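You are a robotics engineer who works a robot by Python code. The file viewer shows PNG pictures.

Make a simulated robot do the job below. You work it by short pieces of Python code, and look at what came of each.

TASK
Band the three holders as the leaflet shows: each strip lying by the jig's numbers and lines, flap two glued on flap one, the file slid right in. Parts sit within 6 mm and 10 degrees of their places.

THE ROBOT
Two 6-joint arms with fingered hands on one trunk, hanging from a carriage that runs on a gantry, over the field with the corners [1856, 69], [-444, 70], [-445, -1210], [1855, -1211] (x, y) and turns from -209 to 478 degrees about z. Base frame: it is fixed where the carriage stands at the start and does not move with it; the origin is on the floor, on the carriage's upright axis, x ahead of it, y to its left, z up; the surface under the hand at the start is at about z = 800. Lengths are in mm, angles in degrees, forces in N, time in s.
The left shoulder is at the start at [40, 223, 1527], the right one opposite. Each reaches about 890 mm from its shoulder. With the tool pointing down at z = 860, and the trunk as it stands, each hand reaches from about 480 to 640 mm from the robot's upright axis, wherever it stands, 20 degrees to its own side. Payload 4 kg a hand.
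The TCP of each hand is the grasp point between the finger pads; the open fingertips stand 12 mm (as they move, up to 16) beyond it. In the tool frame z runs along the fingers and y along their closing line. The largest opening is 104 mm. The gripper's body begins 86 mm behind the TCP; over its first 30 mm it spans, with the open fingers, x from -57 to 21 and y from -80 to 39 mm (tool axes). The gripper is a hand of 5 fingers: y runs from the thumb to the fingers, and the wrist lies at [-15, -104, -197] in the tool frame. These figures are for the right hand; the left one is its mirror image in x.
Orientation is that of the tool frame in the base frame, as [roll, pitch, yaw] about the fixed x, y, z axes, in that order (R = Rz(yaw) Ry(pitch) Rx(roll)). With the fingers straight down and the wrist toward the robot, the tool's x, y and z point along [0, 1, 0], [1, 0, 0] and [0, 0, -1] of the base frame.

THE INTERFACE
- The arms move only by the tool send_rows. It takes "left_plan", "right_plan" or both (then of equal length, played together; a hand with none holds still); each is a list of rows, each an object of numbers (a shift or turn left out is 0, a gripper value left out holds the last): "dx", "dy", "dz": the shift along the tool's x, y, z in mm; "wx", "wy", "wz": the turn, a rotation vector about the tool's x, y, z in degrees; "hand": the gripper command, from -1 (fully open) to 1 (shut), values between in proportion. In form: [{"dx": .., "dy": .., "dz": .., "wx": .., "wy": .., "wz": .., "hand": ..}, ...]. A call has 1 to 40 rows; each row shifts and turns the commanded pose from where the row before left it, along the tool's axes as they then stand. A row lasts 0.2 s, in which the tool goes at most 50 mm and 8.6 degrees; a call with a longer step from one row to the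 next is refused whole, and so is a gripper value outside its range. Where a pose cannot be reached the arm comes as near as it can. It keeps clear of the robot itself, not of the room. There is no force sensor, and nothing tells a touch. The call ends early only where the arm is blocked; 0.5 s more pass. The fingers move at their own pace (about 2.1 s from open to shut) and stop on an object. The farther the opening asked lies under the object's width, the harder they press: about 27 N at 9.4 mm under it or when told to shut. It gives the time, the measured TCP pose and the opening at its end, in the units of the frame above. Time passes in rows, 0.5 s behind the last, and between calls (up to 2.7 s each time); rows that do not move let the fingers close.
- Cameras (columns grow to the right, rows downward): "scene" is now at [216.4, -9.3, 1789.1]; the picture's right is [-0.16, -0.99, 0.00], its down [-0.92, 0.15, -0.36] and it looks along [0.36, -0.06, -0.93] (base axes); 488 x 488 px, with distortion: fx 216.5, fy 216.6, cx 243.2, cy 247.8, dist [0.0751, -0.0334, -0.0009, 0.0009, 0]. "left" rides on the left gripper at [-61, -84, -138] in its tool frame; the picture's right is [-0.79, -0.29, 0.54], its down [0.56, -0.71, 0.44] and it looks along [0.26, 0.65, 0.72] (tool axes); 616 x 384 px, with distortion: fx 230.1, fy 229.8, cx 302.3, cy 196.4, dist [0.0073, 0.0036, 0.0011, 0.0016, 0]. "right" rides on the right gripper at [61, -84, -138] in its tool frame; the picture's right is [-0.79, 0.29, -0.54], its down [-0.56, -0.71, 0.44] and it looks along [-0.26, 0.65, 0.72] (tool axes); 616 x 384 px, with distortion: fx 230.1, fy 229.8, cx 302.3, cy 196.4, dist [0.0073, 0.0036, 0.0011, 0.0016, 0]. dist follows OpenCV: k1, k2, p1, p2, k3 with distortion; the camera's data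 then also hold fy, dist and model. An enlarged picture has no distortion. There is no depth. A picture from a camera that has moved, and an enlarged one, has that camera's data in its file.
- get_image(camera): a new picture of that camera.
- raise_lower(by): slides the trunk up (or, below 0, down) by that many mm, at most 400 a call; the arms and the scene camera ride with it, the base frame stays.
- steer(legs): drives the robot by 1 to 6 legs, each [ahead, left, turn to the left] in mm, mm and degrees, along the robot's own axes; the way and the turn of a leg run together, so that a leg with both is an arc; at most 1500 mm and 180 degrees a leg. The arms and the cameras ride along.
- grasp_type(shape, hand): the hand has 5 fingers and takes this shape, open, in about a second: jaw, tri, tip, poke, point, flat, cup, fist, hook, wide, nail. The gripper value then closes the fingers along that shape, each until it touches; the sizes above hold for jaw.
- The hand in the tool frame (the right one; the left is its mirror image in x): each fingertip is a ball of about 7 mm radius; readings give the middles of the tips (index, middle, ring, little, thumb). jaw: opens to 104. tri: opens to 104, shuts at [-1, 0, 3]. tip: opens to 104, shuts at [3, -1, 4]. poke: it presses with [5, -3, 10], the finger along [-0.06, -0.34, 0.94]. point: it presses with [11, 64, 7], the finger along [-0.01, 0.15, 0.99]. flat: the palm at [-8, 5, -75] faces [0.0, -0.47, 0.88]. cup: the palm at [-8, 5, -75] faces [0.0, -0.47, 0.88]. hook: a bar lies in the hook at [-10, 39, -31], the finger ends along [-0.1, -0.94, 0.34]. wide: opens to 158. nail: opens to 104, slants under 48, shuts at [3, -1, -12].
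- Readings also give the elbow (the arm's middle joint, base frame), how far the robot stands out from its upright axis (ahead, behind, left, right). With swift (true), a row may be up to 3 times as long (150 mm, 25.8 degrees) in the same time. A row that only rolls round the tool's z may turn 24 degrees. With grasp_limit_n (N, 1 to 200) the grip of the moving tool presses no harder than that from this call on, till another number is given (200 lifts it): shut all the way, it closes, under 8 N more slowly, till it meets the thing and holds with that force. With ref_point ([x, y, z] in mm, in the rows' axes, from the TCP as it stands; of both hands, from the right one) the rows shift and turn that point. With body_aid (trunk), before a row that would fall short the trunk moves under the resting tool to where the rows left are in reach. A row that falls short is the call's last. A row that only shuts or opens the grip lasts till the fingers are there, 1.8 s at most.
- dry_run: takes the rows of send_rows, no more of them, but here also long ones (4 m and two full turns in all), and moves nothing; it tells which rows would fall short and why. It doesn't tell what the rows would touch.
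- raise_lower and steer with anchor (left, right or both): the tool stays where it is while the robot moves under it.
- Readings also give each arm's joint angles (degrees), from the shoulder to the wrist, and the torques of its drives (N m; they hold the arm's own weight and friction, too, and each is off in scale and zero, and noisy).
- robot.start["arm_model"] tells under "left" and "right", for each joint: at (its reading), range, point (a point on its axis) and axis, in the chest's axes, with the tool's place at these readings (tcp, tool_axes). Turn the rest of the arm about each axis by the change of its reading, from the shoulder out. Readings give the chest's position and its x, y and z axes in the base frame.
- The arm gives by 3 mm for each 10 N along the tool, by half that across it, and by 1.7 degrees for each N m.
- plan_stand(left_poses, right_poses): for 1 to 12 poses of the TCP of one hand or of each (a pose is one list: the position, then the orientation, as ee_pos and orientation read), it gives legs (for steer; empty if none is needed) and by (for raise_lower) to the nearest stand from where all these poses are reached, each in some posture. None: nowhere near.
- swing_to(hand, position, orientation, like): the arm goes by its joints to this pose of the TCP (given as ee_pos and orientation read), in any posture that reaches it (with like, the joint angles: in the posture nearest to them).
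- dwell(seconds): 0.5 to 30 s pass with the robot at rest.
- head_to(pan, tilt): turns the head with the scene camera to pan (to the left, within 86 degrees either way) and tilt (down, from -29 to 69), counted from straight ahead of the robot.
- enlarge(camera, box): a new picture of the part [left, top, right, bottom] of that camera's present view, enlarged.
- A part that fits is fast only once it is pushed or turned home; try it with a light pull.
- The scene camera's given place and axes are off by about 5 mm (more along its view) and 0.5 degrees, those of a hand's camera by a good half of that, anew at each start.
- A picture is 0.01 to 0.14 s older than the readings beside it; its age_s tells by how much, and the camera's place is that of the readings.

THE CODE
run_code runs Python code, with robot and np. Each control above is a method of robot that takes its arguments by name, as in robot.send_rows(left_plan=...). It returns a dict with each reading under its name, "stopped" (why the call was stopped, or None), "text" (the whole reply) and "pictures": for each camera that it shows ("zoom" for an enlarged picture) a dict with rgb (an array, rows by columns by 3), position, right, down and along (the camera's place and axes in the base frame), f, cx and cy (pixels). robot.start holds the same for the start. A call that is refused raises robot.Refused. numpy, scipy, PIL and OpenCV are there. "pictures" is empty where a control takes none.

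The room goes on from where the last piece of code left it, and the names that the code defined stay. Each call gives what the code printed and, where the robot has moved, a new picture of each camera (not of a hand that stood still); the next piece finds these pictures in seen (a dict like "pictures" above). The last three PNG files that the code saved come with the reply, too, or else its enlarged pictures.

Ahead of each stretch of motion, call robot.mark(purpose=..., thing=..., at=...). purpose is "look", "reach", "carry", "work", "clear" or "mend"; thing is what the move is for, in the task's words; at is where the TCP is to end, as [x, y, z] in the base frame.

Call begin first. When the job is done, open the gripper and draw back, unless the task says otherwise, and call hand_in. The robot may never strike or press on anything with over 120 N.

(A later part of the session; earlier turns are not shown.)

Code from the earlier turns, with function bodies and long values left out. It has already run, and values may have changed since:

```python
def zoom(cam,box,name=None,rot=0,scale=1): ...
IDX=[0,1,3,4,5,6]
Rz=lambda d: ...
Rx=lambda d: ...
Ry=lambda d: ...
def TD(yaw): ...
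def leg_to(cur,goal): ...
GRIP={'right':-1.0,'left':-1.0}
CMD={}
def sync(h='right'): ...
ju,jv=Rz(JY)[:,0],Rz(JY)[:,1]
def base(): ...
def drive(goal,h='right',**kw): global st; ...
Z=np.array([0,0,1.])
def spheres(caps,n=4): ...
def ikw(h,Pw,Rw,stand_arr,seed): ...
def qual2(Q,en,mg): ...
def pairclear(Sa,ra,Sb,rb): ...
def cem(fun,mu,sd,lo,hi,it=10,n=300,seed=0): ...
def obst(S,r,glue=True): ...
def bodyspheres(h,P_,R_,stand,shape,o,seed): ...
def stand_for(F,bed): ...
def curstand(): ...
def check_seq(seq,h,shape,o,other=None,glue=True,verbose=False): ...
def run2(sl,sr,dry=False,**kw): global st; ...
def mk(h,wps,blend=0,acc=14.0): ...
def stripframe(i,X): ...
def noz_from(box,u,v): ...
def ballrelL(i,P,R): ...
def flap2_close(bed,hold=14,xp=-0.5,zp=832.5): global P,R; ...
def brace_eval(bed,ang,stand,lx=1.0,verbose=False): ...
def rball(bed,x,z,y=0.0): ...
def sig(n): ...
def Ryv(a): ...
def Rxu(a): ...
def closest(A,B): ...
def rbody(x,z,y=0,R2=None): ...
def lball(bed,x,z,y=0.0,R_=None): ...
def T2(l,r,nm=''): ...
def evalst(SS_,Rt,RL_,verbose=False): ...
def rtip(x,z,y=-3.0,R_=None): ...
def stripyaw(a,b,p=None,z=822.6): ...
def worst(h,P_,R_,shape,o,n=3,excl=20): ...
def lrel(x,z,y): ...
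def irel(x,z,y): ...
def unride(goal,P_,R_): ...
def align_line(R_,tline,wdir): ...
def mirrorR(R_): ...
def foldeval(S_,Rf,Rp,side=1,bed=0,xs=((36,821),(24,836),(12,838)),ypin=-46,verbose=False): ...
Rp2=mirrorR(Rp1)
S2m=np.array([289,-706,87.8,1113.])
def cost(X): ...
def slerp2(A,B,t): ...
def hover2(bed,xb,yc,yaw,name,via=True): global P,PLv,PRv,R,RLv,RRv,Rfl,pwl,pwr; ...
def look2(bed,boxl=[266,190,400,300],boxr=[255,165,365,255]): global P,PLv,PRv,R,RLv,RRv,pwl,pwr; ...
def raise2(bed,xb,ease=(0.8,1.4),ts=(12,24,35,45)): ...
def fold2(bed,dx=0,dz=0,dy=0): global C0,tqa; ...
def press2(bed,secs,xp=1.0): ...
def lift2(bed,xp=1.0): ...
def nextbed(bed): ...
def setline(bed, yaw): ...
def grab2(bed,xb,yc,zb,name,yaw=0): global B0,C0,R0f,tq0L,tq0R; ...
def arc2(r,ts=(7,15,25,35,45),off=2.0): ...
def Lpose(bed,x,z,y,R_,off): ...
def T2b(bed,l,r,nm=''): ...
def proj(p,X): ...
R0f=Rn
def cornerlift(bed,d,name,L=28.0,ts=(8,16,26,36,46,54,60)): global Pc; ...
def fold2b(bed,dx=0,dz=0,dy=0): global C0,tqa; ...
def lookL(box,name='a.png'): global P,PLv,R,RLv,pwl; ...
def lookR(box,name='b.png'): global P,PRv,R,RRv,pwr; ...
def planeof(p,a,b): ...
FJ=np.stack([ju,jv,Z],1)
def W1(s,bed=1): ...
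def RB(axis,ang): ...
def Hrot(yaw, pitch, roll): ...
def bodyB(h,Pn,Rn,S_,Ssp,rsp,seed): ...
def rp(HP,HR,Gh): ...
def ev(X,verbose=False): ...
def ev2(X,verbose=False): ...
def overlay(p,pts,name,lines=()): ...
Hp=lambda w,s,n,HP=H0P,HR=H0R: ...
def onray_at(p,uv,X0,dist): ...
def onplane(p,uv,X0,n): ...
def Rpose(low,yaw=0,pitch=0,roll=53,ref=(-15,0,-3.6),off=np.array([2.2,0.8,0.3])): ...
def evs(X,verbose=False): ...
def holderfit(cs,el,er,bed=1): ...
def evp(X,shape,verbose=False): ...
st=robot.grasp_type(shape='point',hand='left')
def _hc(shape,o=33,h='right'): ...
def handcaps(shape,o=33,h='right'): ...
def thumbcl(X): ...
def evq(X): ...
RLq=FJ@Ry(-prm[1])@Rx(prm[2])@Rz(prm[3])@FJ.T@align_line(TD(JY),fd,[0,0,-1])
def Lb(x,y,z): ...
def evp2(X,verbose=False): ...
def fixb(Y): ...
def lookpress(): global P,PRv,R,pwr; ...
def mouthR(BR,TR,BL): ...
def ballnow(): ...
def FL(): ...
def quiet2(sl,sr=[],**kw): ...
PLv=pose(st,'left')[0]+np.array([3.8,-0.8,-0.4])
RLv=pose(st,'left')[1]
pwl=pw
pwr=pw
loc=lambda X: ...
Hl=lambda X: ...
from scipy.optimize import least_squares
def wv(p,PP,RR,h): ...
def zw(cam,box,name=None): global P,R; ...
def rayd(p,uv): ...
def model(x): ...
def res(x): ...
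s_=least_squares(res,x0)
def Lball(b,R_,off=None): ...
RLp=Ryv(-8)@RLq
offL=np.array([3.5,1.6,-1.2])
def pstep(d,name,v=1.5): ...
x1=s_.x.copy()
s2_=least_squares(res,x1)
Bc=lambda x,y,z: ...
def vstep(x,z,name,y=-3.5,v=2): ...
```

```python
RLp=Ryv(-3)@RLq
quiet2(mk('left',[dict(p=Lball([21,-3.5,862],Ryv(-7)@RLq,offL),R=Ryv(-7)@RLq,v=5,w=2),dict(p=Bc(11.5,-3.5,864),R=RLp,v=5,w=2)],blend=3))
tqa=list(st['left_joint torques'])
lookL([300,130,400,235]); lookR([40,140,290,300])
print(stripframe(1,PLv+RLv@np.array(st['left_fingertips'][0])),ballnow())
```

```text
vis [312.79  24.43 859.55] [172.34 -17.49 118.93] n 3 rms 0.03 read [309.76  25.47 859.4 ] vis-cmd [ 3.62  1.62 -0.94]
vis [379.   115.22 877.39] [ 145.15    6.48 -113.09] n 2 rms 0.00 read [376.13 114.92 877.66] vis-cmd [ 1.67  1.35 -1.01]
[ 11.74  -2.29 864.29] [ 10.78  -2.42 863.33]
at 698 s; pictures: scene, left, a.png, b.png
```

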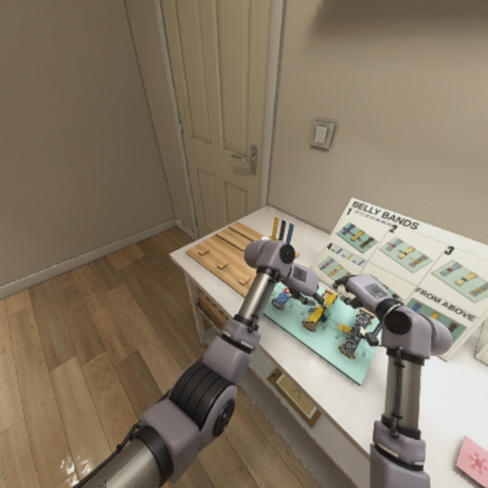

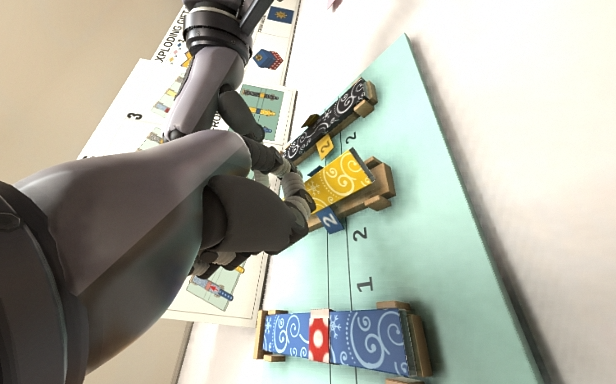

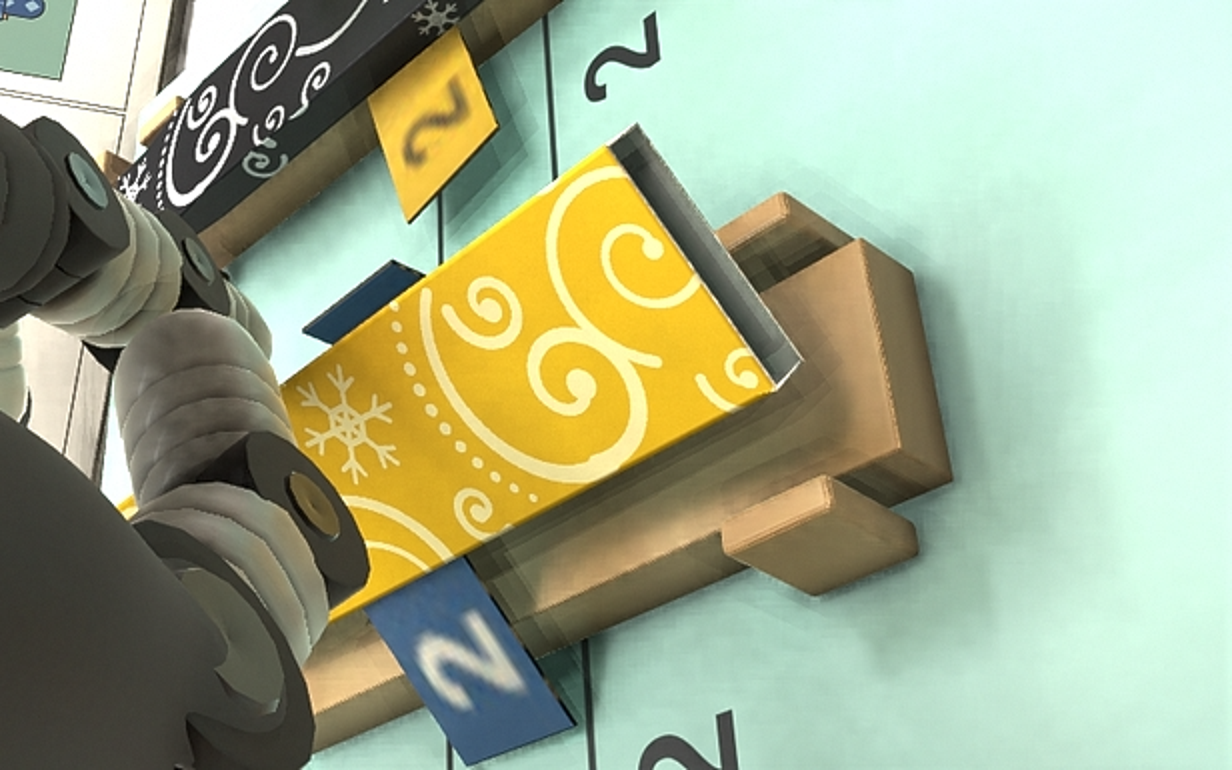

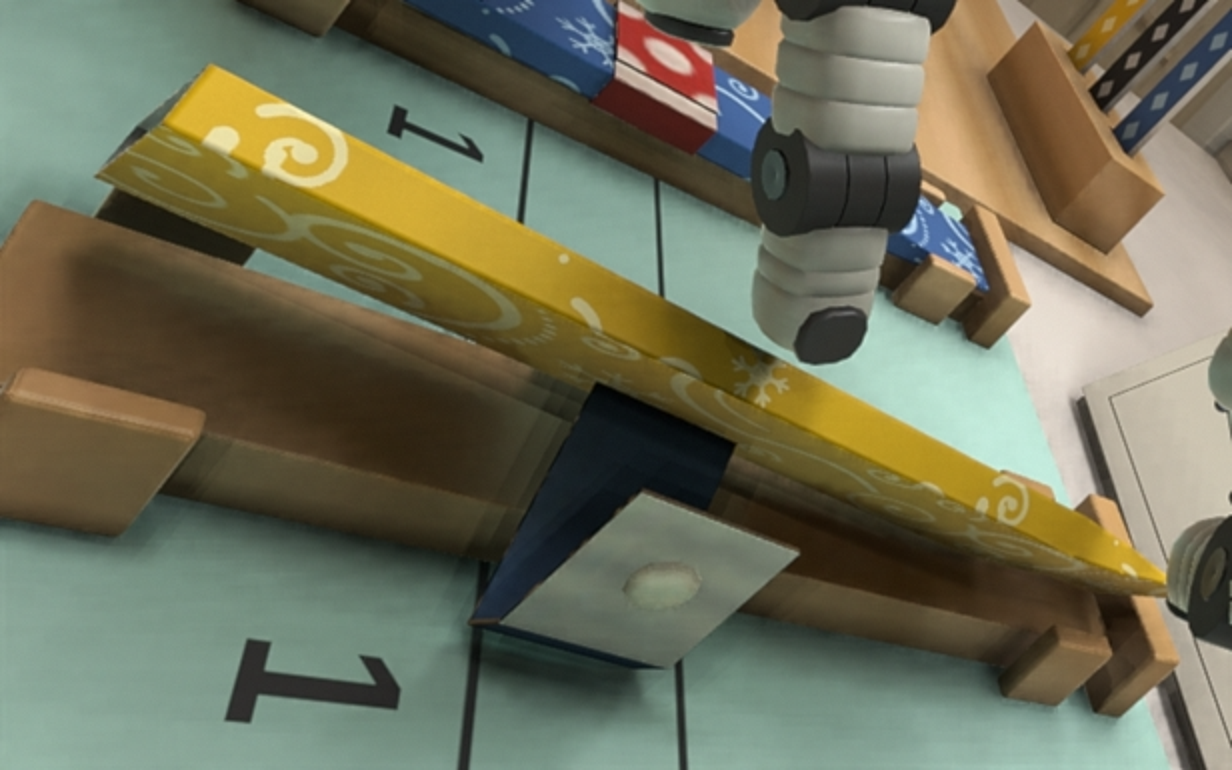

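```python
OBP=[(pwl,(608,146),'TR'),(pwl,(639,123),'BR'),(pwl,(775,391),'TL'),(pwl,(804,360),'BL'),(pwr,(212,65),'TR'),(pwr,(165,126),'BR'),(pwr,(95,176),'BL'),(pwr,(134,127),'TL'),
     (pwl,(577,725),'Ef'),(pwl,(468,765),'Er'),(pwr,(643,489),'Tf'),(pwr,(798,551),'Tr'),(pwr,(596,382),'A1f'),(pwr,(736,444),'A1r'),(pwr,(472,624),'Af'),(pwr,(500,622),'Bf'),(pwr,(667,668),'Br'),(pwl,(393,260),'Tf'),(pwl,(302,330),'Tr')]
OBL=[(pwl,(466,556),'B1f','Ef'),(pwl,(366,606),'B1r','Er'),(pwl,(330,620),'TL','TL2'),(pwl,(282,386),'TR','TR2'),(pwr,(1000,477),'TR','TR2')]
s2_=least_squares(res,s_.x.copy()); print(s2_.x.round(1),'rms',np.sqrt(np.mean(s2_.fun**2)).round(2))
m_=model(s2_.x); cor=stripframe(1,m_['TR']+(m_['TR2']-m_['TR'])*61.5/120); print('corner',cor.round(1))
xc=cor[0]-0.6; yc=cor[1]-1.0
if abs(xc-11.5)<2.5:
    vstep(xc,857,'a.png',y=yc)
    vstep(xc+0.5,852,'b.png',y=yc)
    if -FL()[2]>6: vstep(xc+1.2,847,'c.png',y=yc)
```

```text
[  0.9 -61.8 846.2  -3.2  -4.7  48.6  -7.7  50.9   0.7  93.9  36.7   1.7   3.1] rms 0.21
corner [ 11.6   0.1 854.7]
(np.float64(11.034659492578236), 857) ball [ 12.6  -0.1 858.7] F [-0.1 -0.  -1.4] tip [-12.1, 63.5, -0.3]
(np.float64(11.534659492578236), 852) ball [ 13.8   0.9 856.2] F [-1.2 -0.3 -3.6] tip [-11.7, 65.1, -1.6]
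at 700 s; pictures: scene, left, a.png, b.png
```

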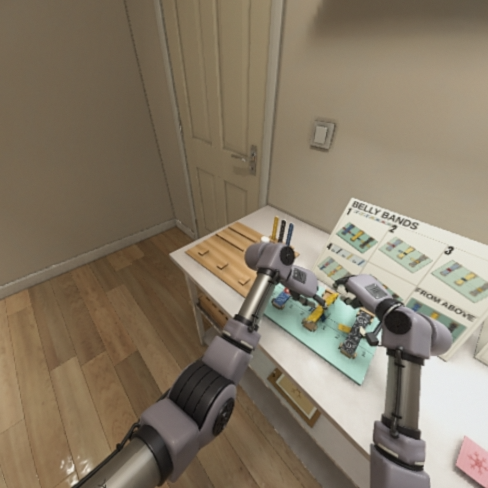

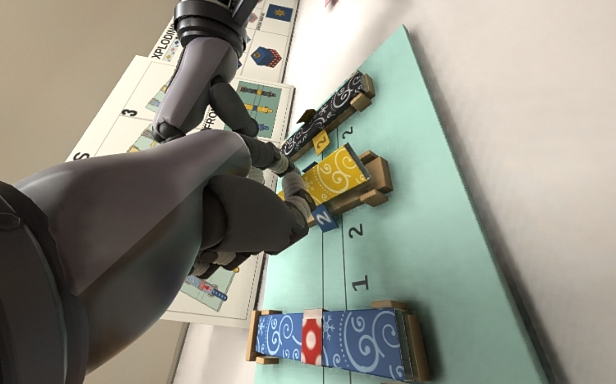

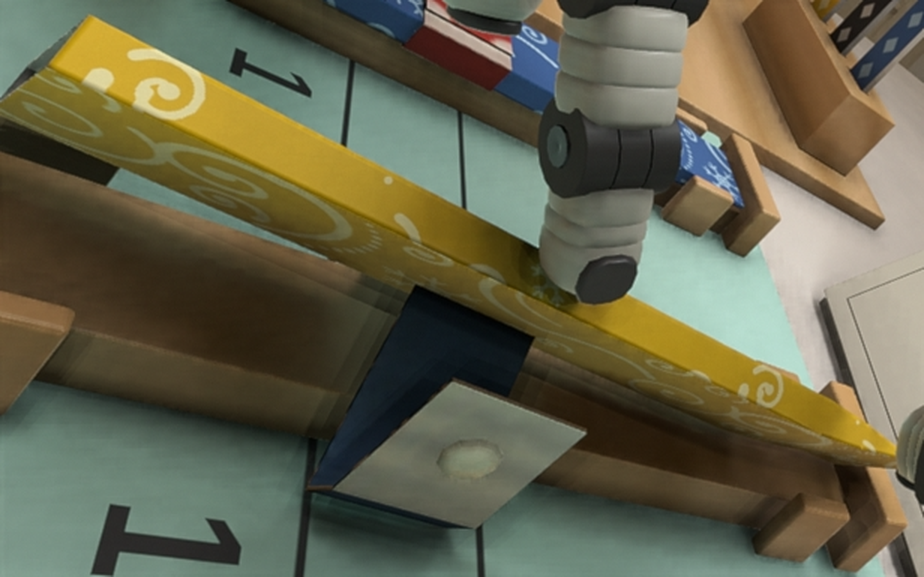

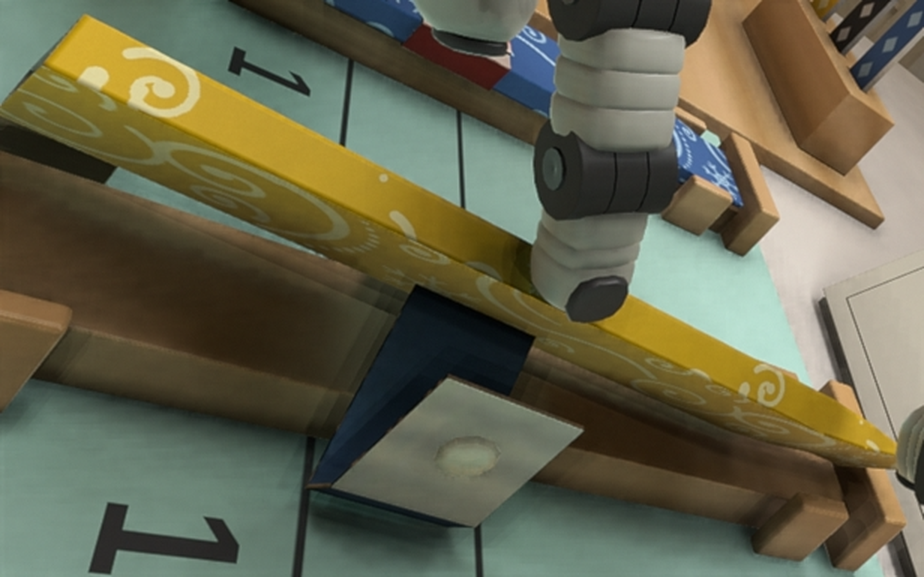

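```python
RLp=RLq.copy()
quiet2(mk('left',[dict(p=Lball([11.5,-2,861.5],Ryv(-2)@RLq,offL),R=Ryv(-2)@RLq,v=4,w=2),dict(p=Bc(8,-3,862),R=RLp,v=3,w=2)],blend=2))
tqa=list(st['left_joint torques'])
lookL([300,130,400,235]); lookR([40,130,290,290])
print(stripframe(1,PLv+RLv@np.array(st['left_fingertips'][0])),ballnow())
```

```text
vis [308.88  24.69 860.84] [175.15 -18.7  117.99] n 3 rms 0.01 read [304.62  26.71 861.94] vis-cmd [ 3.41  1.72 -0.91]
vis [378.2  115.49 876.12] [ 145.15    6.49 -113.11] n 1 rms 0.00 read [375.93 115.02 877.78] vis-cmd [ 0.86  1.62 -2.28]
[  6.68  -2.63 861.1 ] [  6.79  -1.71 860.45]
at 702 s; pictures: scene, left, a.png, b.png
```

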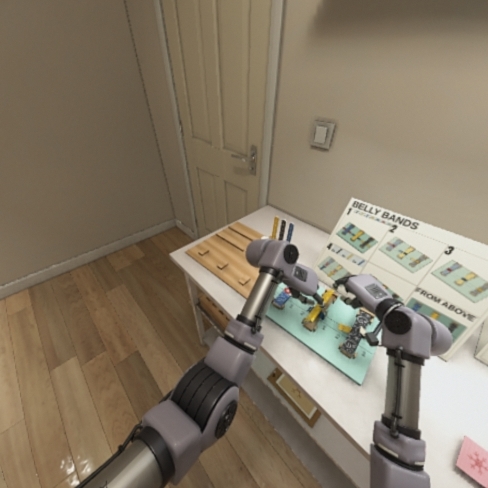

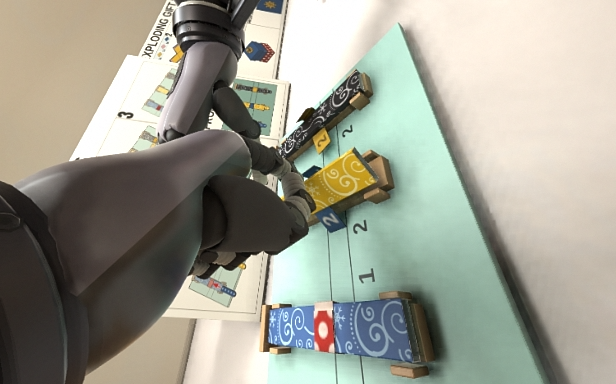

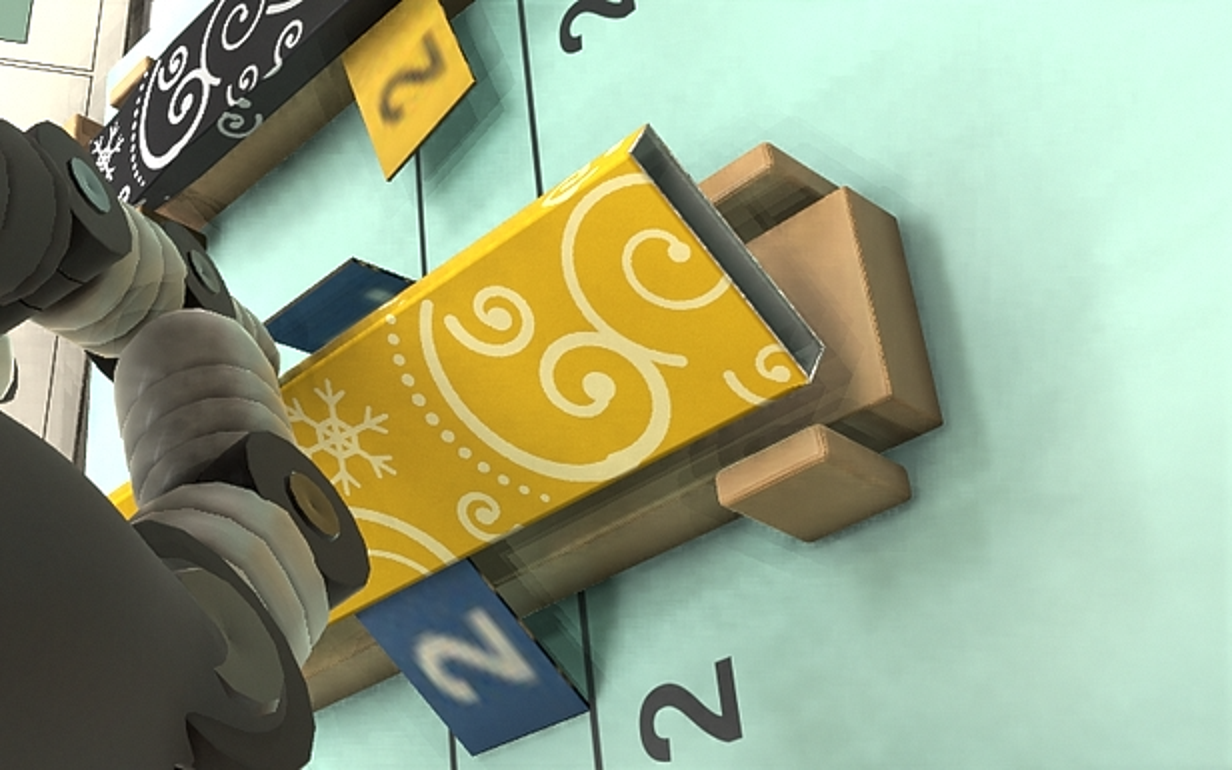

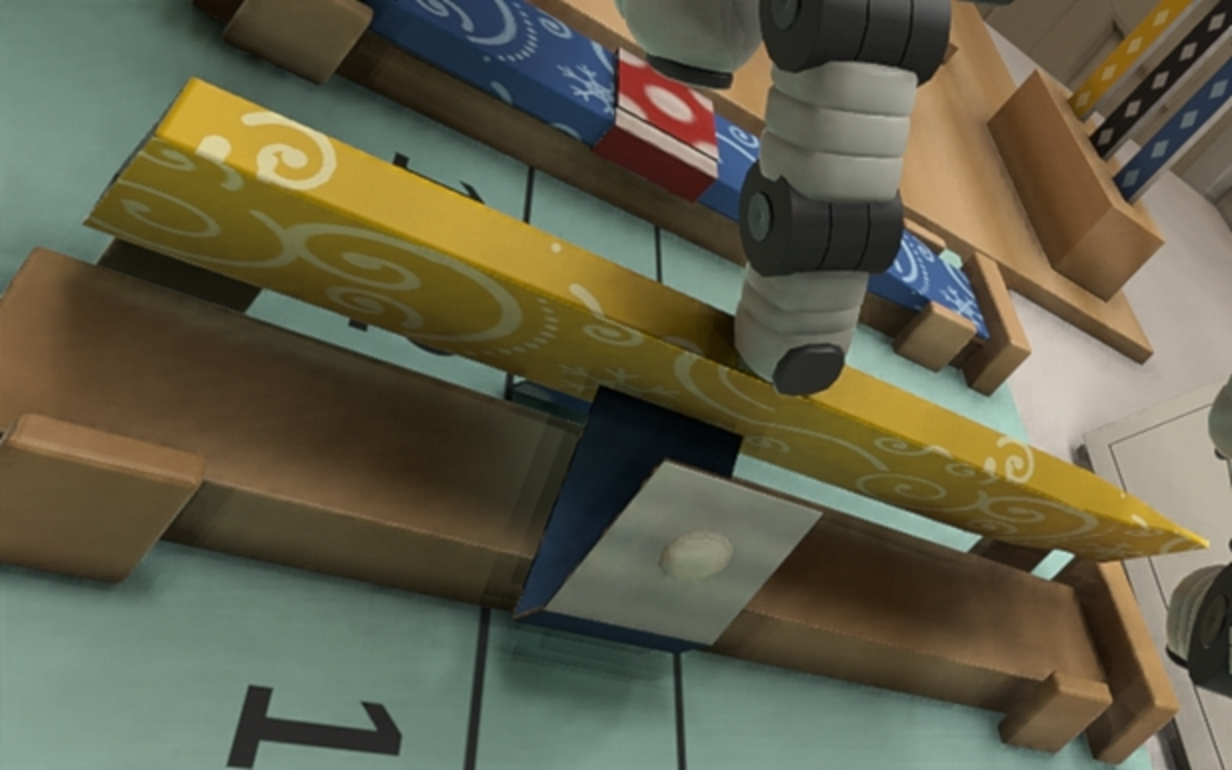

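```python
fT=np.array([0,0.88,0.47]); fT/=np.linalg.norm(fT); pT=np.array([0,-fT[2],fT[1]])
def Rpunch(yaw,tilt=0,side=0):
    # tool f points down, back of hand toward strip +x turned by yaw; tilt>0 leans the wrist toward the palm side
    xs=np.array([0,1.,0]); fs=np.array([0,0,-1.]); ps=np.array([-1.,0,0])
    M=np.stack([xs,fs,ps],1)@np.stack([np.array([1.,0,0]),fT,pT],1).T
    assert np.linalg.det(M)>0.99
    return FJ@Rz(yaw)@Ry(-tilt)@Rx(side)@M
KN=np.array([10,33,-62.])
for dz in (0,60,120):
  for yaw in (0,20,40,60):
    for tilt in (0,15):
        R_=Rpunch(yaw,tilt); out=[]
        for z in (858,826):
            P_=W1([12,-2,z])-offL-R_@KN; S_=curstand().copy(); S_[3]+=dz
            Q,en,mg=ikw('left',P_[None],R_[None],S_[None],st['left_joint angles']); out.append((Q[0][IDX].round().astype(int).tolist(),round(qual2(Q,en,mg)[0])))
        print(dz,yaw,tilt,out)
```

```text
0 0 0 [([80, -23, 2, -31, -81, -76], -79), ([78, -23, 2, -33, -78, -75], -79)]
0 0 15 [([82, -23, 2, -15, -82, -81], -71), ([79, -23, 2, -16, -79, -80], -71)]
0 20 0 [([77, -23, 9, -29, -91, -61], -79), ([75, -23, 7, -30, -87, -59], -78)]
0 20 15 [([82, -23, 2, -14, -85, -61], -70), ([79, -23, 2, -15, -82, -60], -70)]
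0 40 0 [([73, -23, 19, -25, -101, -44], -78), ([70, -23, 18, -27, -98, -43], -78)]
0 40 15 [([73, -23, 22, -15, -97, -44], -70), ([70, -23, 22, -16, -94, -44], -71)]
0 60 0 [([73, -23, 22, -18, -108, -23], -77), ([70, -23, 22, -20, -105, -23], -77)]
0 60 15 [([73, -23, 22, -12, -100, -23], -70), ([70, -23, 22, -13, -97, -23], -70)]
60 0 0 [([71, -23, 7, -35, -78, -76], -79), ([73, -23, 2, -36, -71, -73], -78)]
60 0 15 [([76, -23, 2, -18, -76, -80], -71), ([73, -23, 2, -19, -73, -79], -71)]
60 20 0 [([73, -23, 6, -31, -84, -59], -78), ([70, -23, 6, -33, -81, -58], -78)]
60 20 15 [([77, -23, 2, -16, -80, -60], -71), ([74, -23, 2, -18, -76, -60], -71)]
60 40 0 [([68, -23, 18, -28, -95, -42], -78), ([65, -23, 18, -29, -91, -42], -78)]
60 40 15 [([67, -23, 22, -17, -91, -44], -71), ([64, -23, 22, -19, -88, -43], -71)]
60 60 0 [([68, -23, 22, -21, -102, -23], -77), ([65, -23, 22, -22, -99, -23], -77)]
60 60 15 [([67, -23, 22, -14, -94, -23], -70), ([64, -23, 22, -16, -91, -23], -70)]
120 0 0 [([73, -23, 2, -37, -66, -70], -80), ([66, -23, 2, -39, -66, -72], -77)]
120 0 15 [([71, -23, 2, -20, -70, -79], -71), ([68, -23, 2, -22, -66, -79], -71)]
120 20 0 [([67, -23, 6, -34, -78, -57], -78), ([66, -23, 3, -36, -72, -55], -78)]
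120 20 15 [([70, -23, 4, -20, -74, -60], -70), ([68, -23, 3, -21, -70, -60], -71)]
120 40 0 [([63, -23, 17, -30, -88, -42], -79), ([60, -23, 17, -31, -84, -41], -79)]
120 40 15 [([71, -23, 3, -17, -77, -40], -70), ([69, -23, 2, -18, -73, -39], -70)]
120 60 0 [([62, -23, 22, -23, -95, -22], -78), ([59, -23, 22, -24, -92, -22], -78)]
120 60 15 [([62, -23, 22, -17, -88, -23], -71), ([59, -23, 22, -18, -84, -23], -71)]
at 702 s; pictures: none, as the robot has not moved
```

```python
print(curstand(),stand_for(S2m,1),FJ.T@CMD['right'][1],stripframe(1,CMD['right'][0]), 'Rp2',FJ.T@Rp2, 'R0f',FJ.T@R0f)
Sf,rf=spheres(handcaps('poke',33,'left'),3); Sr,rr=spheres(handcaps('tip',20,'right'),3)
PRc=CMD['right'][0]+ju*25+Z*5; RRc=CMD['right'][1]
def score(X,verbose=False):
    S_=X[:,:4]; n=len(X); Rl=np.array([Rpunch(y) for y in X[:,4]]); sc=[]
    B,rb,Qr,qr=bodyB('right',np.tile(PRc,(n,1)),np.tile(RRc,(n,1,1)),S_,Sr,rr,st['right_joint angles']); sc.append(qr)
    for x,z in ((12,880),(12,856),(5,815)):
        Pn=W1([x,-2,z])-offL-Rl@KN
        A,ra,Q,ql=bodyB('left',Pn,Rl,S_,Sf,rf,[40,0,0,70,0,-80,-60]); sc+=[ql,pairclear(A,ra,B,rb)*1.0]
        if verbose: print(Q[0].round(),ql,pairclear(A,ra,B,rb))
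    if verbose: print(Qr[0].round(),qr)
    return np.minimum(np.min(sc,0),20)-0.01*np.hypot(S_[:,0]-617,S_[:,1]+598)-0.03*np.abs(S_[:,2]-117)-0.01*np.abs(S_[:,3]-1112)-0.05*np.abs(X[:,4])
b=cem(score,[520,-520,105,1150,10],[80,60,12,60,15],[300,-700,70,1050,-20],[760,-400,135,1400,45],it=10,n=150); print(b); score(b[1][None],True)
```

```text
[ 620.2 -599.   117.1 1111.7] [ 398.51 -695.58   87.8  1113.  ] [[-0.47 -0.75 -0.46]
 [-0.87  0.33  0.35]
 [-0.12  0.57 -0.82]] [ 22.19  66.96 878.4 ] Rp2 [[-0.62 -0.43 -0.65]
 [-0.73  0.61  0.29]
 [ 0.27  0.66 -0.7 ]] R0f [[-0.91 -0.2   0.36]
 [-0.21  0.98 -0.01]
 [-0.35 -0.08 -0.93]]
(np.float64(-9.231821107504171), array([ 405.01, -579.7 ,   81.41, 1207.21,  -20.  ]))
[  49.  -21.    0.   49.  -39. -102.  -87.] [-2.13] [-2.73]
[ 48. -21.   0.  46. -39. -99. -85.] [-1.81] [1.08]
[ 47. -19.   0.  42. -38. -93. -82.] [-2.47] [-4.08]
[ 55. -16.   0.  41.  58. -66. -81.] [-3.04]
at 702 s; pictures: none, as the robot has not moved
```

```python
Sp,rp=spheres(handcaps('poke',33,'right'),3)
def score(X,verbose=False):
    S_=X[:,:4]; n=len(X); Rl=np.array([Rpunch(y,t) for y,t in X[:,4:6]]); sc=[]
    Pr=np.array([W1([a,b_,c]) for a,b_,c in X[:,6:9]])
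    B,rb,Qr,qr=bodyB('right',Pr,np.tile(Rp2,(n,1,1)),S_,Sp,rp,[30,0,0,80,30,-60,-30]); sc+=[qr,obst(B,rb).min(1)+8]
    for x,z in ((12,880),(12,856),(5,815)):
        Pn=W1([x,-2,z])-offL-Rl@KN
        A,ra,Q,ql=bodyB('left',Pn,Rl,S_,Sf,rf,[40,0,0,70,0,-80,-60]); sc+=[ql,pairclear(A,ra,B,rb)*0.7]
        if verbose: print(Q[0].round(),ql,pairclear(A,ra,B,rb))
    if verbose: print(Qr[0].round(),qr)
    return np.minimum(np.min(sc,0),14)-0.005*np.hypot(S_[:,0]-400,S_[:,1]+695)-0.03*np.abs(S_[:,2]-88)-0.01*np.abs(S_[:,3]-1112)-0.02*np.abs(X[:,4])-0.02*np.abs(X[:,6])-0.1*np.abs(X[:,5])
b=cem(score,[380,-580,85,1180,10,3,70,-30,860],[80,60,12,60,25,4,25,25,10],[200,-750,55,1050,-40,0,40,-90,845],[760,-400,135,1400,90,10,150,40,900],it=14,n=200); print(b); score(b[1][None],True)
```

```text
(np.float64(5.301435368869747), array([ 505.1 , -600.69,   82.73, 1197.33,  -40.  ,    0.37,  150.  ,   16.71,  857.32]))
[  45.  -13.    0.   61.  -32.  -97. -116.] [11.07] [91.18]
[  44.  -13.    0.   59.  -32.  -94. -114.] [12.28] [75.73]
[  42.  -11.    0.   55.  -31.  -88. -112.] [10.86] [58.77]
[ 42. -12.   0.  56.  65. -60. -59.] [11.02]
at 702 s; pictures: none, as the robot has not moved
```

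```python
KR=np.array([-10,22,-47.])+fT*11
PLc=Lball([-55,-10,880],RLq,offL)
S0,r0=spheres(handcaps('point',33,'left'),3)
A_,ra_,Q_,ql_=bodyB('left',PLc[None],RLq[None],curstand()[None],S0,r0,st['left_joint angles']); print(Q_.round(),ql_)
for dz in (0,50,100):
  for yaw in (120,140,160,180):
    R_=Rpunch(yaw); out=[]
    for z in (880,856,815):
        P_=W1([12,-2,z])-np.array([2.3,1,-0.5])-R_@KR; S_=curstand().copy(); S_[3]+=dz
        B,rb,Q,ql=bodyB('right',P_[None],R_[None],S_[None],Sp,rp,st['right_joint angles'])
        out.append((Q[0][IDX].round().astype(int).tolist(),round(ql[0]),round(pairclear(A_,ra_,B,rb)[0])))
    print(dz,yaw,out)
```

```text
[[ 63.  -9.   0.  53.  34. -92. -80.]] [9.44]
0 120 [([77, -17, 22, 1, -115, 13], -62, 25), ([85, -16, 2, 3, -105, 13], -63, 9), ([79, -17, 8, 1, -105, 12], -63, -6)]
0 140 [([86, -18, 2, -4, -106, -6], -62, 17), ([82, -19, 8, -6, -107, -8], -62, 11), ([79, -19, 6, -7, -103, -7], -63, -11)]
0 160 [([85, -20, 3, -12, -106, -26], -62, 10), ([82, -21, 6, -14, -104, -27], -61, 3), ([79, -20, 3, -14, -100, -25], -63, 2)]
0 180 [([83, -22, 5, -20, -102, -46], -59, 4), ([81, -22, 5, -21, -100, -45], -60, 2), ([79, -22, 2, -21, -96, -43], -61, -8)]
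50 120 [([81, -16, 7, 2, -106, 12], -63, 25), ([78, -17, 8, 1, -104, 12], -63, 9), ([76, -16, 6, 0, -100, 12], -64, -6)]
50 140 [([80, -19, 7, -6, -105, -7], -63, 17), ([79, -19, 6, -7, -103, -7], -63, 11), ([76, -18, 3, -7, -98, -6], -65, -11)]
50 160 [([80, -20, 4, -14, -102, -26], -62, 10), ([79, -20, 2, -14, -99, -25], -63, 3), ([76, -20, 2, -15, -95, -24], -64, 2)]
50 180 [([79, -22, 3, -21, -98, -44], -61, 4), ([78, -22, 2, -21, -95, -43], -61, 2), ([74, -21, 2, -23, -91, -42], -62, -8)]
100 120 [([77, -16, 7, 1, -101, 12], -64, 25), ([75, -16, 6, 0, -99, 12], -64, 9), ([72, -16, 5, -1, -94, 12], -66, -6)]
100 140 [([77, -18, 4, -7, -100, -6], -64, 17), ([76, -18, 3, -8, -97, -6], -65, 11), ([73, -18, 2, -9, -92, -6], -66, -11)]
100 160 [([77, -20, 2, -15, -97, -24], -64, 10), ([75, -20, 2, -16, -94, -24], -64, 3), ([72, -20, 2, -17, -90, -24], -65, 2)]
100 180 [([76, -22, 2, -22, -93, -43], -62, 4), ([74, -21, 2, -23, -90, -42], -62, 2), ([70, -21, 2, -24, -86, -41], -63, -8)]
at 702 s; pictures: none, as the robot has not moved
```

```python
SG=stand_for(S2m,1)
St,rt=spheres(handcaps('tri',0,'left'),3)
def score(X,verbose=False):
    S_=X[:,:4]; n=len(X); Rl=np.array([FJ@TD(y) for y in X[:,4]]); sc=[]
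    Pr=np.array([W1([a,b_,c]) for a,b_,c in X[:,5:8]])
    B,rb,Qr,qr=bodyB('right',Pr,np.tile(Rp2,(n,1,1)),S_,Sp,rp,[30,0,0,80,30,-60,-30]); sc+=[qr,obst(B,rb).min(1)+8]
    for x,z in ((12,880),(12,856),(5,820)):
        Pn=np.tile(W1([x,-2,z])-offL,(n,1))
        A,ra,Q,ql=bodyB('left',Pn,Rl,S_,St,rt,[40,0,0,70,0,-80,-60]); sc+=[ql,pairclear(A,ra,B,rb)*0.7]
        if verbose: print(Q[0].round(),ql,pairclear(A,ra,B,rb))
    if verbose: print(Qr[0].round(),qr)
    return np.minimum(np.min(sc,0),14)-0.03*np.hypot(S_[:,0]-SG[0],S_[:,1]-SG[1])-0.1*np.abs(S_[:,2]-88)-0.02*np.abs(S_[:,3]-1112)-0.02*np.abs(X[:,5])
for y in (-60,-45,-30,0,20):
    print(y,score(np.array([[*SG,y,70,-43,850]]),True))
b=cem(score,[*SG,-20,70,-40,855],[30,30,5,20,25,25,15,10],[200,-750,55,1050,-70,30,-70,845],[760,-400,135,1400,40,150,0,900],it=10,n=150); print(b); score(b[1][None],True)
```

```text
[ 72. -12.   0.  36.  20. -80. -40.] [-8.06] [50.8]
[ 70. -12.   0.  34.  20. -77. -42.] [-9.73] [44.52]
[ 69. -11.   0.  32.  21. -73. -44.] [-12.29] [40.76]
[ 44.  -5.   0.  67.  64. -65. -45.] [23.14]
-60 [-13.73]
[ 65. -15.   0.  47.   9. -79. -25.] [3.07] [53.93]
[ 64. -15.   0.  46.   9. -77. -25.] [1.99] [47.98]
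[ 61. -14.   0.  45.  10. -73. -27.] [0.6] [46.63]
[ 44.  -5.   0.  67.  64. -65. -45.] [23.14]
-45 [-0.84]
[ 62. -18.   0.  51.  -3. -78.  -9.] [7.18] [55.77]
[ 60. -18.   0.  50.  -3. -75. -10.] [6.21] [49.98]
[ 57. -17.   0.  49.  -3. -71. -11.] [5.11] [53.04]
[ 44.  -5.   0.  67.  64. -65. -45.] [23.14]
-30 [3.67]
[ 61. -23.   0.  47. -26. -76.  23.] [-1.9] [55.29]
[ 59. -23.   0.  46. -27. -73.  24.] [-1.55] [46.52]
[ 56. -22.   0.  45. -27. -69.  24.] [0.23] [28.23]
[ 44.  -5.   0.  67.  64. -65. -45.] [23.14]
0 [-3.34]
[ 65. -23.   0.  36. -38. -78.  48.] [-54.59] [44.06]
[ 64. -23.   0.  34. -38. -75.  49.] [-54.05] [34.06]
[ 61. -23.   0.  33. -39. -71.  51.] [-51.65] [3.71]
[ 44.  -5.   0.  67.  64. -65. -45.] [23.14]
20 [-56.03]
(np.float64(12.733270632148876), array([ 399.68, -690.98,   84.28, 1109.06,  -32.75,   34.68,  -35.39,  855.9 ]))
[ 59. -14.   0.  60.  -0. -83. -12.] [15.62] [24.38]
[ 57. -14.   0.  59.  -0. -80. -12.] [14.87] [22.09]
[ 54. -13.   0.  58.   0. -76. -13.] [14.02] [21.07]
[ 47. -13.   0.  62.  59. -63. -47.] [14.]
at 702 s; pictures: none, as the robot has not moved
```

```python
G=np.array([400,-690,86.])
robot.mark(purpose='mend',thing='blue strip caught in the yellow holder',at=[float(v) for v in (W1([10,-2,880])-offL).round()])
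quiet2(mk('left',[dict(p=CMD['left'][0]+Z*8+ju*3,v=5),dict(p=CMD['left'][0]+Z*34+ju*3,v=12)],blend=3))
b0=base(); lg=leg_to(b0,G); out=[]
Al=bodyspheres('left',*CMD['left'],curstand(),'point',96,st['left_joint angles']); Ar=bodyspheres('right',*CMD['right'],curstand(),'tip',20,st['right_joint angles'])
for t in np.linspace(0,1,9):
    th=np.radians(lg[2]*t); M=np.array([[np.sin(th),-(1-np.cos(th))],[1-np.cos(th),np.sin(th)]])/np.radians(lg[2])
    g=np.r_[np.array(b0[:2])+Rz(b0[2])[:2,:2]@M@np.array(lg[:2]),b0[2]+lg[2]*t]; Rd=Rz(g[2]-b0[2])
    f=lambda A:(A[0]-np.array([b0[0],b0[1],0]))@Rd.T+np.array([g[0],g[1],0])
    out.append((round(obst(f(Al)[None],Al[1]).min()),round(obst(f(Ar)[None],Ar[1]).min()),round((f(Al)[:,2]-Al[1]).min()),round((f(Ar)[:,2]-Ar[1]).min())))
print(out,lg)
if min(min(o[:2]) for o in out)>12:
    drive(G); print(stripframe(1,CMD['left'][0]),stripframe(1,CMD['right'][0]))
```

```text
[(57, 28, 889, 822), (58, 37, 889, 822), (62, 27, 889, 822), (61, 26, 889, 822), (57, 26, 889, 822), (57, 30, 889, 822), (57, 35, 889, 822), (57, 42, 889, 822), (61, 52, 889, 822)] [-47.38405926820644, 234.32432586706327, -31.099999999999994]
base [ 408.4 -690.7   85.2] None
[104.63 -49.14 896.6 ] [214.71 -19.73 877.9 ]
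at 705 s; pictures: scene, right, left
```

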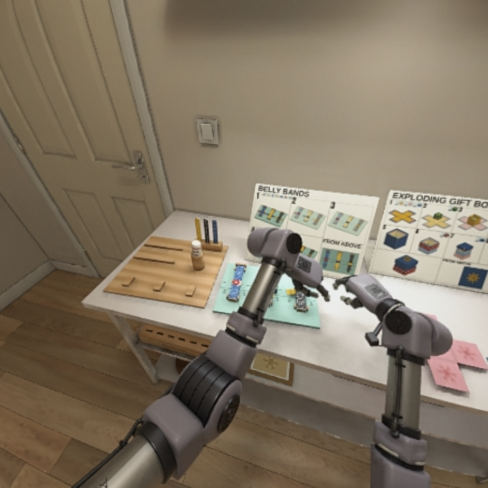

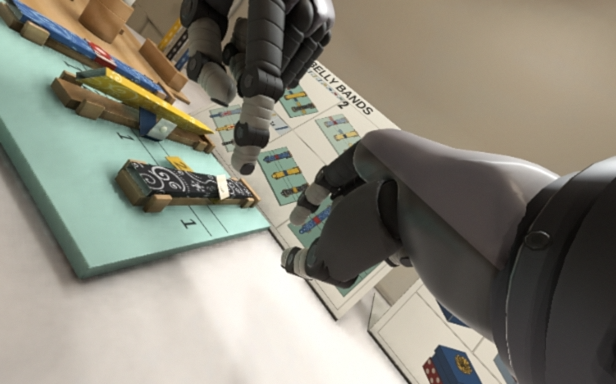

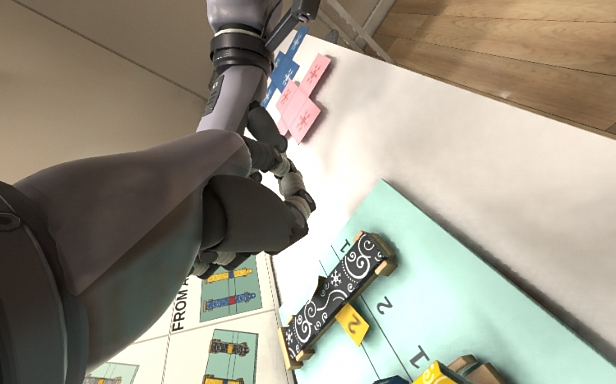

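```python
RLt=FJ@TD(-32)
Pl=W1([9,-2,874])-offL; Pr=W1([62,-40,858])-np.array([2.3,1,-0.5])
robot.mark(purpose='mend',thing='blue strip caught in the yellow holder',at=[float(v) for v in Pl.round()])
st=robot.grasp_type(shape='poke',hand='right'); sync('right'); GRIP['right']=-1
st=robot.grasp_type(shape='tri',hand='left'); sync('left'); GRIP['left']=-1
sl=mk('left',[dict(p=Pl+Z*22+ju*12,R=slerp2(CMD['left'][1],RLt,0.85),v=22,w=8),dict(p=Pl,R=RLt,v=10,w=5)],blend=10); sl=[(p,R_,1.0) for p,R_,g in sl]
sr=mk('right',[dict(p=Pr+Z*15+ju*25,R=slerp2(CMD['right'][1],Rp2,0.9),v=18,w=6),dict(p=Pr,R=Rp2,v=10)],blend=10); sr=[(p,R_,1.0) for p,R_,g in sr]
o1=check_seq(sl,'left','tri',60); o2=check_seq(sr,'right','poke',0); n=max(len(sl),len(sr))
cl=[closest(bodyspheres('left',*sl[min(i,len(sl)-1)][:2],curstand(),'tri',max(0,104-10*i),st['left_joint angles']),bodyspheres('right',*sr[min(i,len(sr)-1)][:2],curstand(),'poke',0,st['right_joint angles']))[0] for i in range(n)]
print(len(sl),len(sr),cl,st['right_opening'],st['right_fingertips'])
if min(o1[:,-3].min(),o2[:,-3].min())>1 and min(o1[:,-2].min(),o2[:,-2].min())>2 and min(cl)>5:
    run2(sl,sr,grasp_limit_n=30); print(st['left_fingertips'])
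```

```text
min qual 11 obst 32 other 999
min qual 18 obst 21 other 999
11 11 [np.float64(8.1), np.float64(8.8), np.float64(8.6), np.float64(16.6), np.float64(26.6), np.float64(33.7), np.float64(42.0), np.float64(50.0), np.float64(51.2), np.float64(48.6), np.float64(45.0)] 0.0 [[5.0, -0.9, 2.9], [-9.5, -4.2, -46.5], [-26.1, -6.8, -55.2], [-42.1, -10.1, -61.5], [5.3, -3.2, -40.9]]
left [369.1, 41.5, 875.9] meas-cmd [ 1.9 -0.9  0.7] open 52.9 tq [23.19, -2.54, 0.15, 7.39, -0.53, 0.76, -0.04]
right [424.3, 10.0, 859.4] meas-cmd [-0.5 -0.2  0.9] open 0.0 tq [17.81, -3.83, 0.22, 6.82, 0.42, 0.4, 0.17]
[[-8.2, 32.6, 3.5], [10.4, 21.9, 4.4], [26.3, -6.6, -54.8], [42.3, -10.7, -61.9], [0.4, -38.3, 4.4]]
at 711 s; pictures: scene, right, left
```

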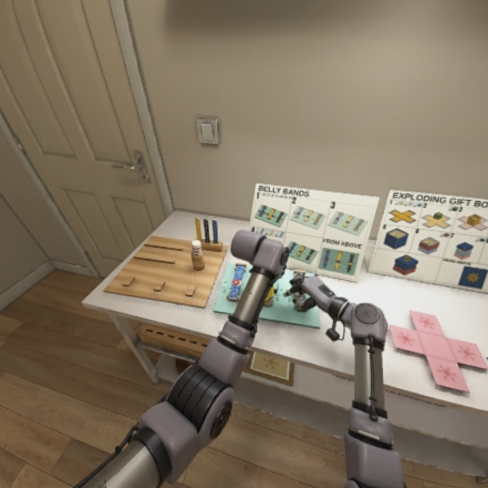

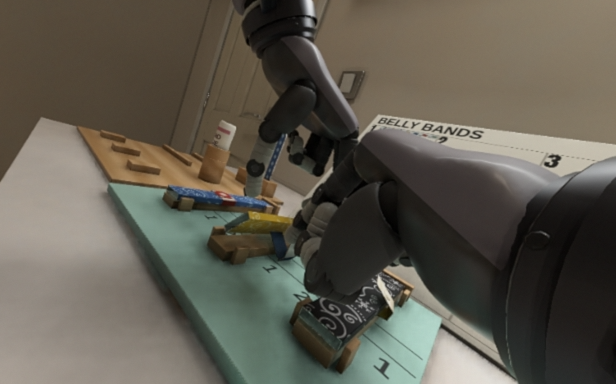

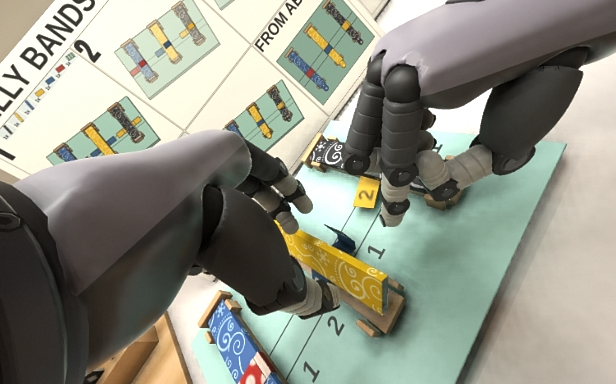

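```python
sr=mk('right',[dict(p=CMD['right'][0]+jv*45+ju*25+Z*8,v=8)])
o2=check_seq(sr,'right','poke',0)
print(closest(bodyspheres('left',*CMD['left'],curstand(),'tri',20,st['left_joint angles']),bodyspheres('right',*sr[-1][:2],curstand(),'poke',0,st['right_joint angles'])))
if o2[:,-3].min()>3 and o2[:,-2].min()>4:
    run2([],sr); print(st['left_fingertips'])
    lookL([280,200,410,320]); lookR([170,170,310,270])
```

```text
min qual -3 obst 22 other 999
(np.float64(42.0), array([138.,  14., 888.]), np.float64(10.0), array([192.,   2., 865.]), np.float64(8.0))
at 711 s; pictures: none, as the robot has not moved
```

```python
for d in ((0,30,5),(15,25,0),(-8,25,0),(10,20,10)):
    sr=mk('right',[dict(p=CMD['right'][0]+ju*d[0]+jv*d[1]+Z*d[2],v=6)]); o2=check_seq(sr,'right','poke',0); print(d,o2[-1,3:9].round())
sr=mk('right',[dict(p=CMD['right'][0]+jv*27+ju*3,v=6)]); o2=check_seq(sr,'right','poke',0)
if o2[:,-3].min()>2 and o2[:,-2].min()>4:
    run2([],sr); print(st['left_fingertips'])
    lookL([280,200,410,320]); lookR([170,170,310,270])
```

```text
min qual 8 obst 22 other 999
(0, 30, 5) [ 53.  -9.  52.  64. -61. -51.]
min qual 9 obst 21 other 999
(15, 25, 0) [ 52.  -8.  53.  66. -62. -51.]
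min qual 10 obst 21 other 999
(-8, 25, 0) [ 51. -10.  54.  63. -61. -50.]
min qual 14 obst 23 other 999
(10, 20, 10) [ 50.  -8.  58.  63. -63. -48.]
min qual 9 obst 21 other 999
left [369.1, 41.6, 876.1] meas-cmd [ 1.9 -0.8  0.9] open 0.0 tq [22.74, -2.86, -0.19, 7.31, -0.54, 0.67, -0.01]
right [423.9, 37.8, 861.1] meas-cmd [-1.3  0.5  2.6] open 0.0 tq [19.04, -3.5, 0.38, 6.69, 0.47, 0.32, 0.2]
[[-5.9, 3.7, 3.1], [10.1, -1.6, 2.4], [26.2, -7.3, -63.0], [41.9, -9.1, -66.7], [-0.4, -3.5, 1.2]]
vis [372.98  41.19 874.73] [-180.      0.09  153.47] n 3 rms 0.04 read [368.04  42.02 874.51] vis-cmd [ 5.75 -1.18 -0.47]
vis [426.83  37.4  859.77] [ 136.53  -15.92 -124.87] n 3 rms 0.02 read [424.95  37.11 859.55] vis-cmd [1.6  0.07 1.27]
at 714 s; pictures: scene, right, left, a.png, b.png
```

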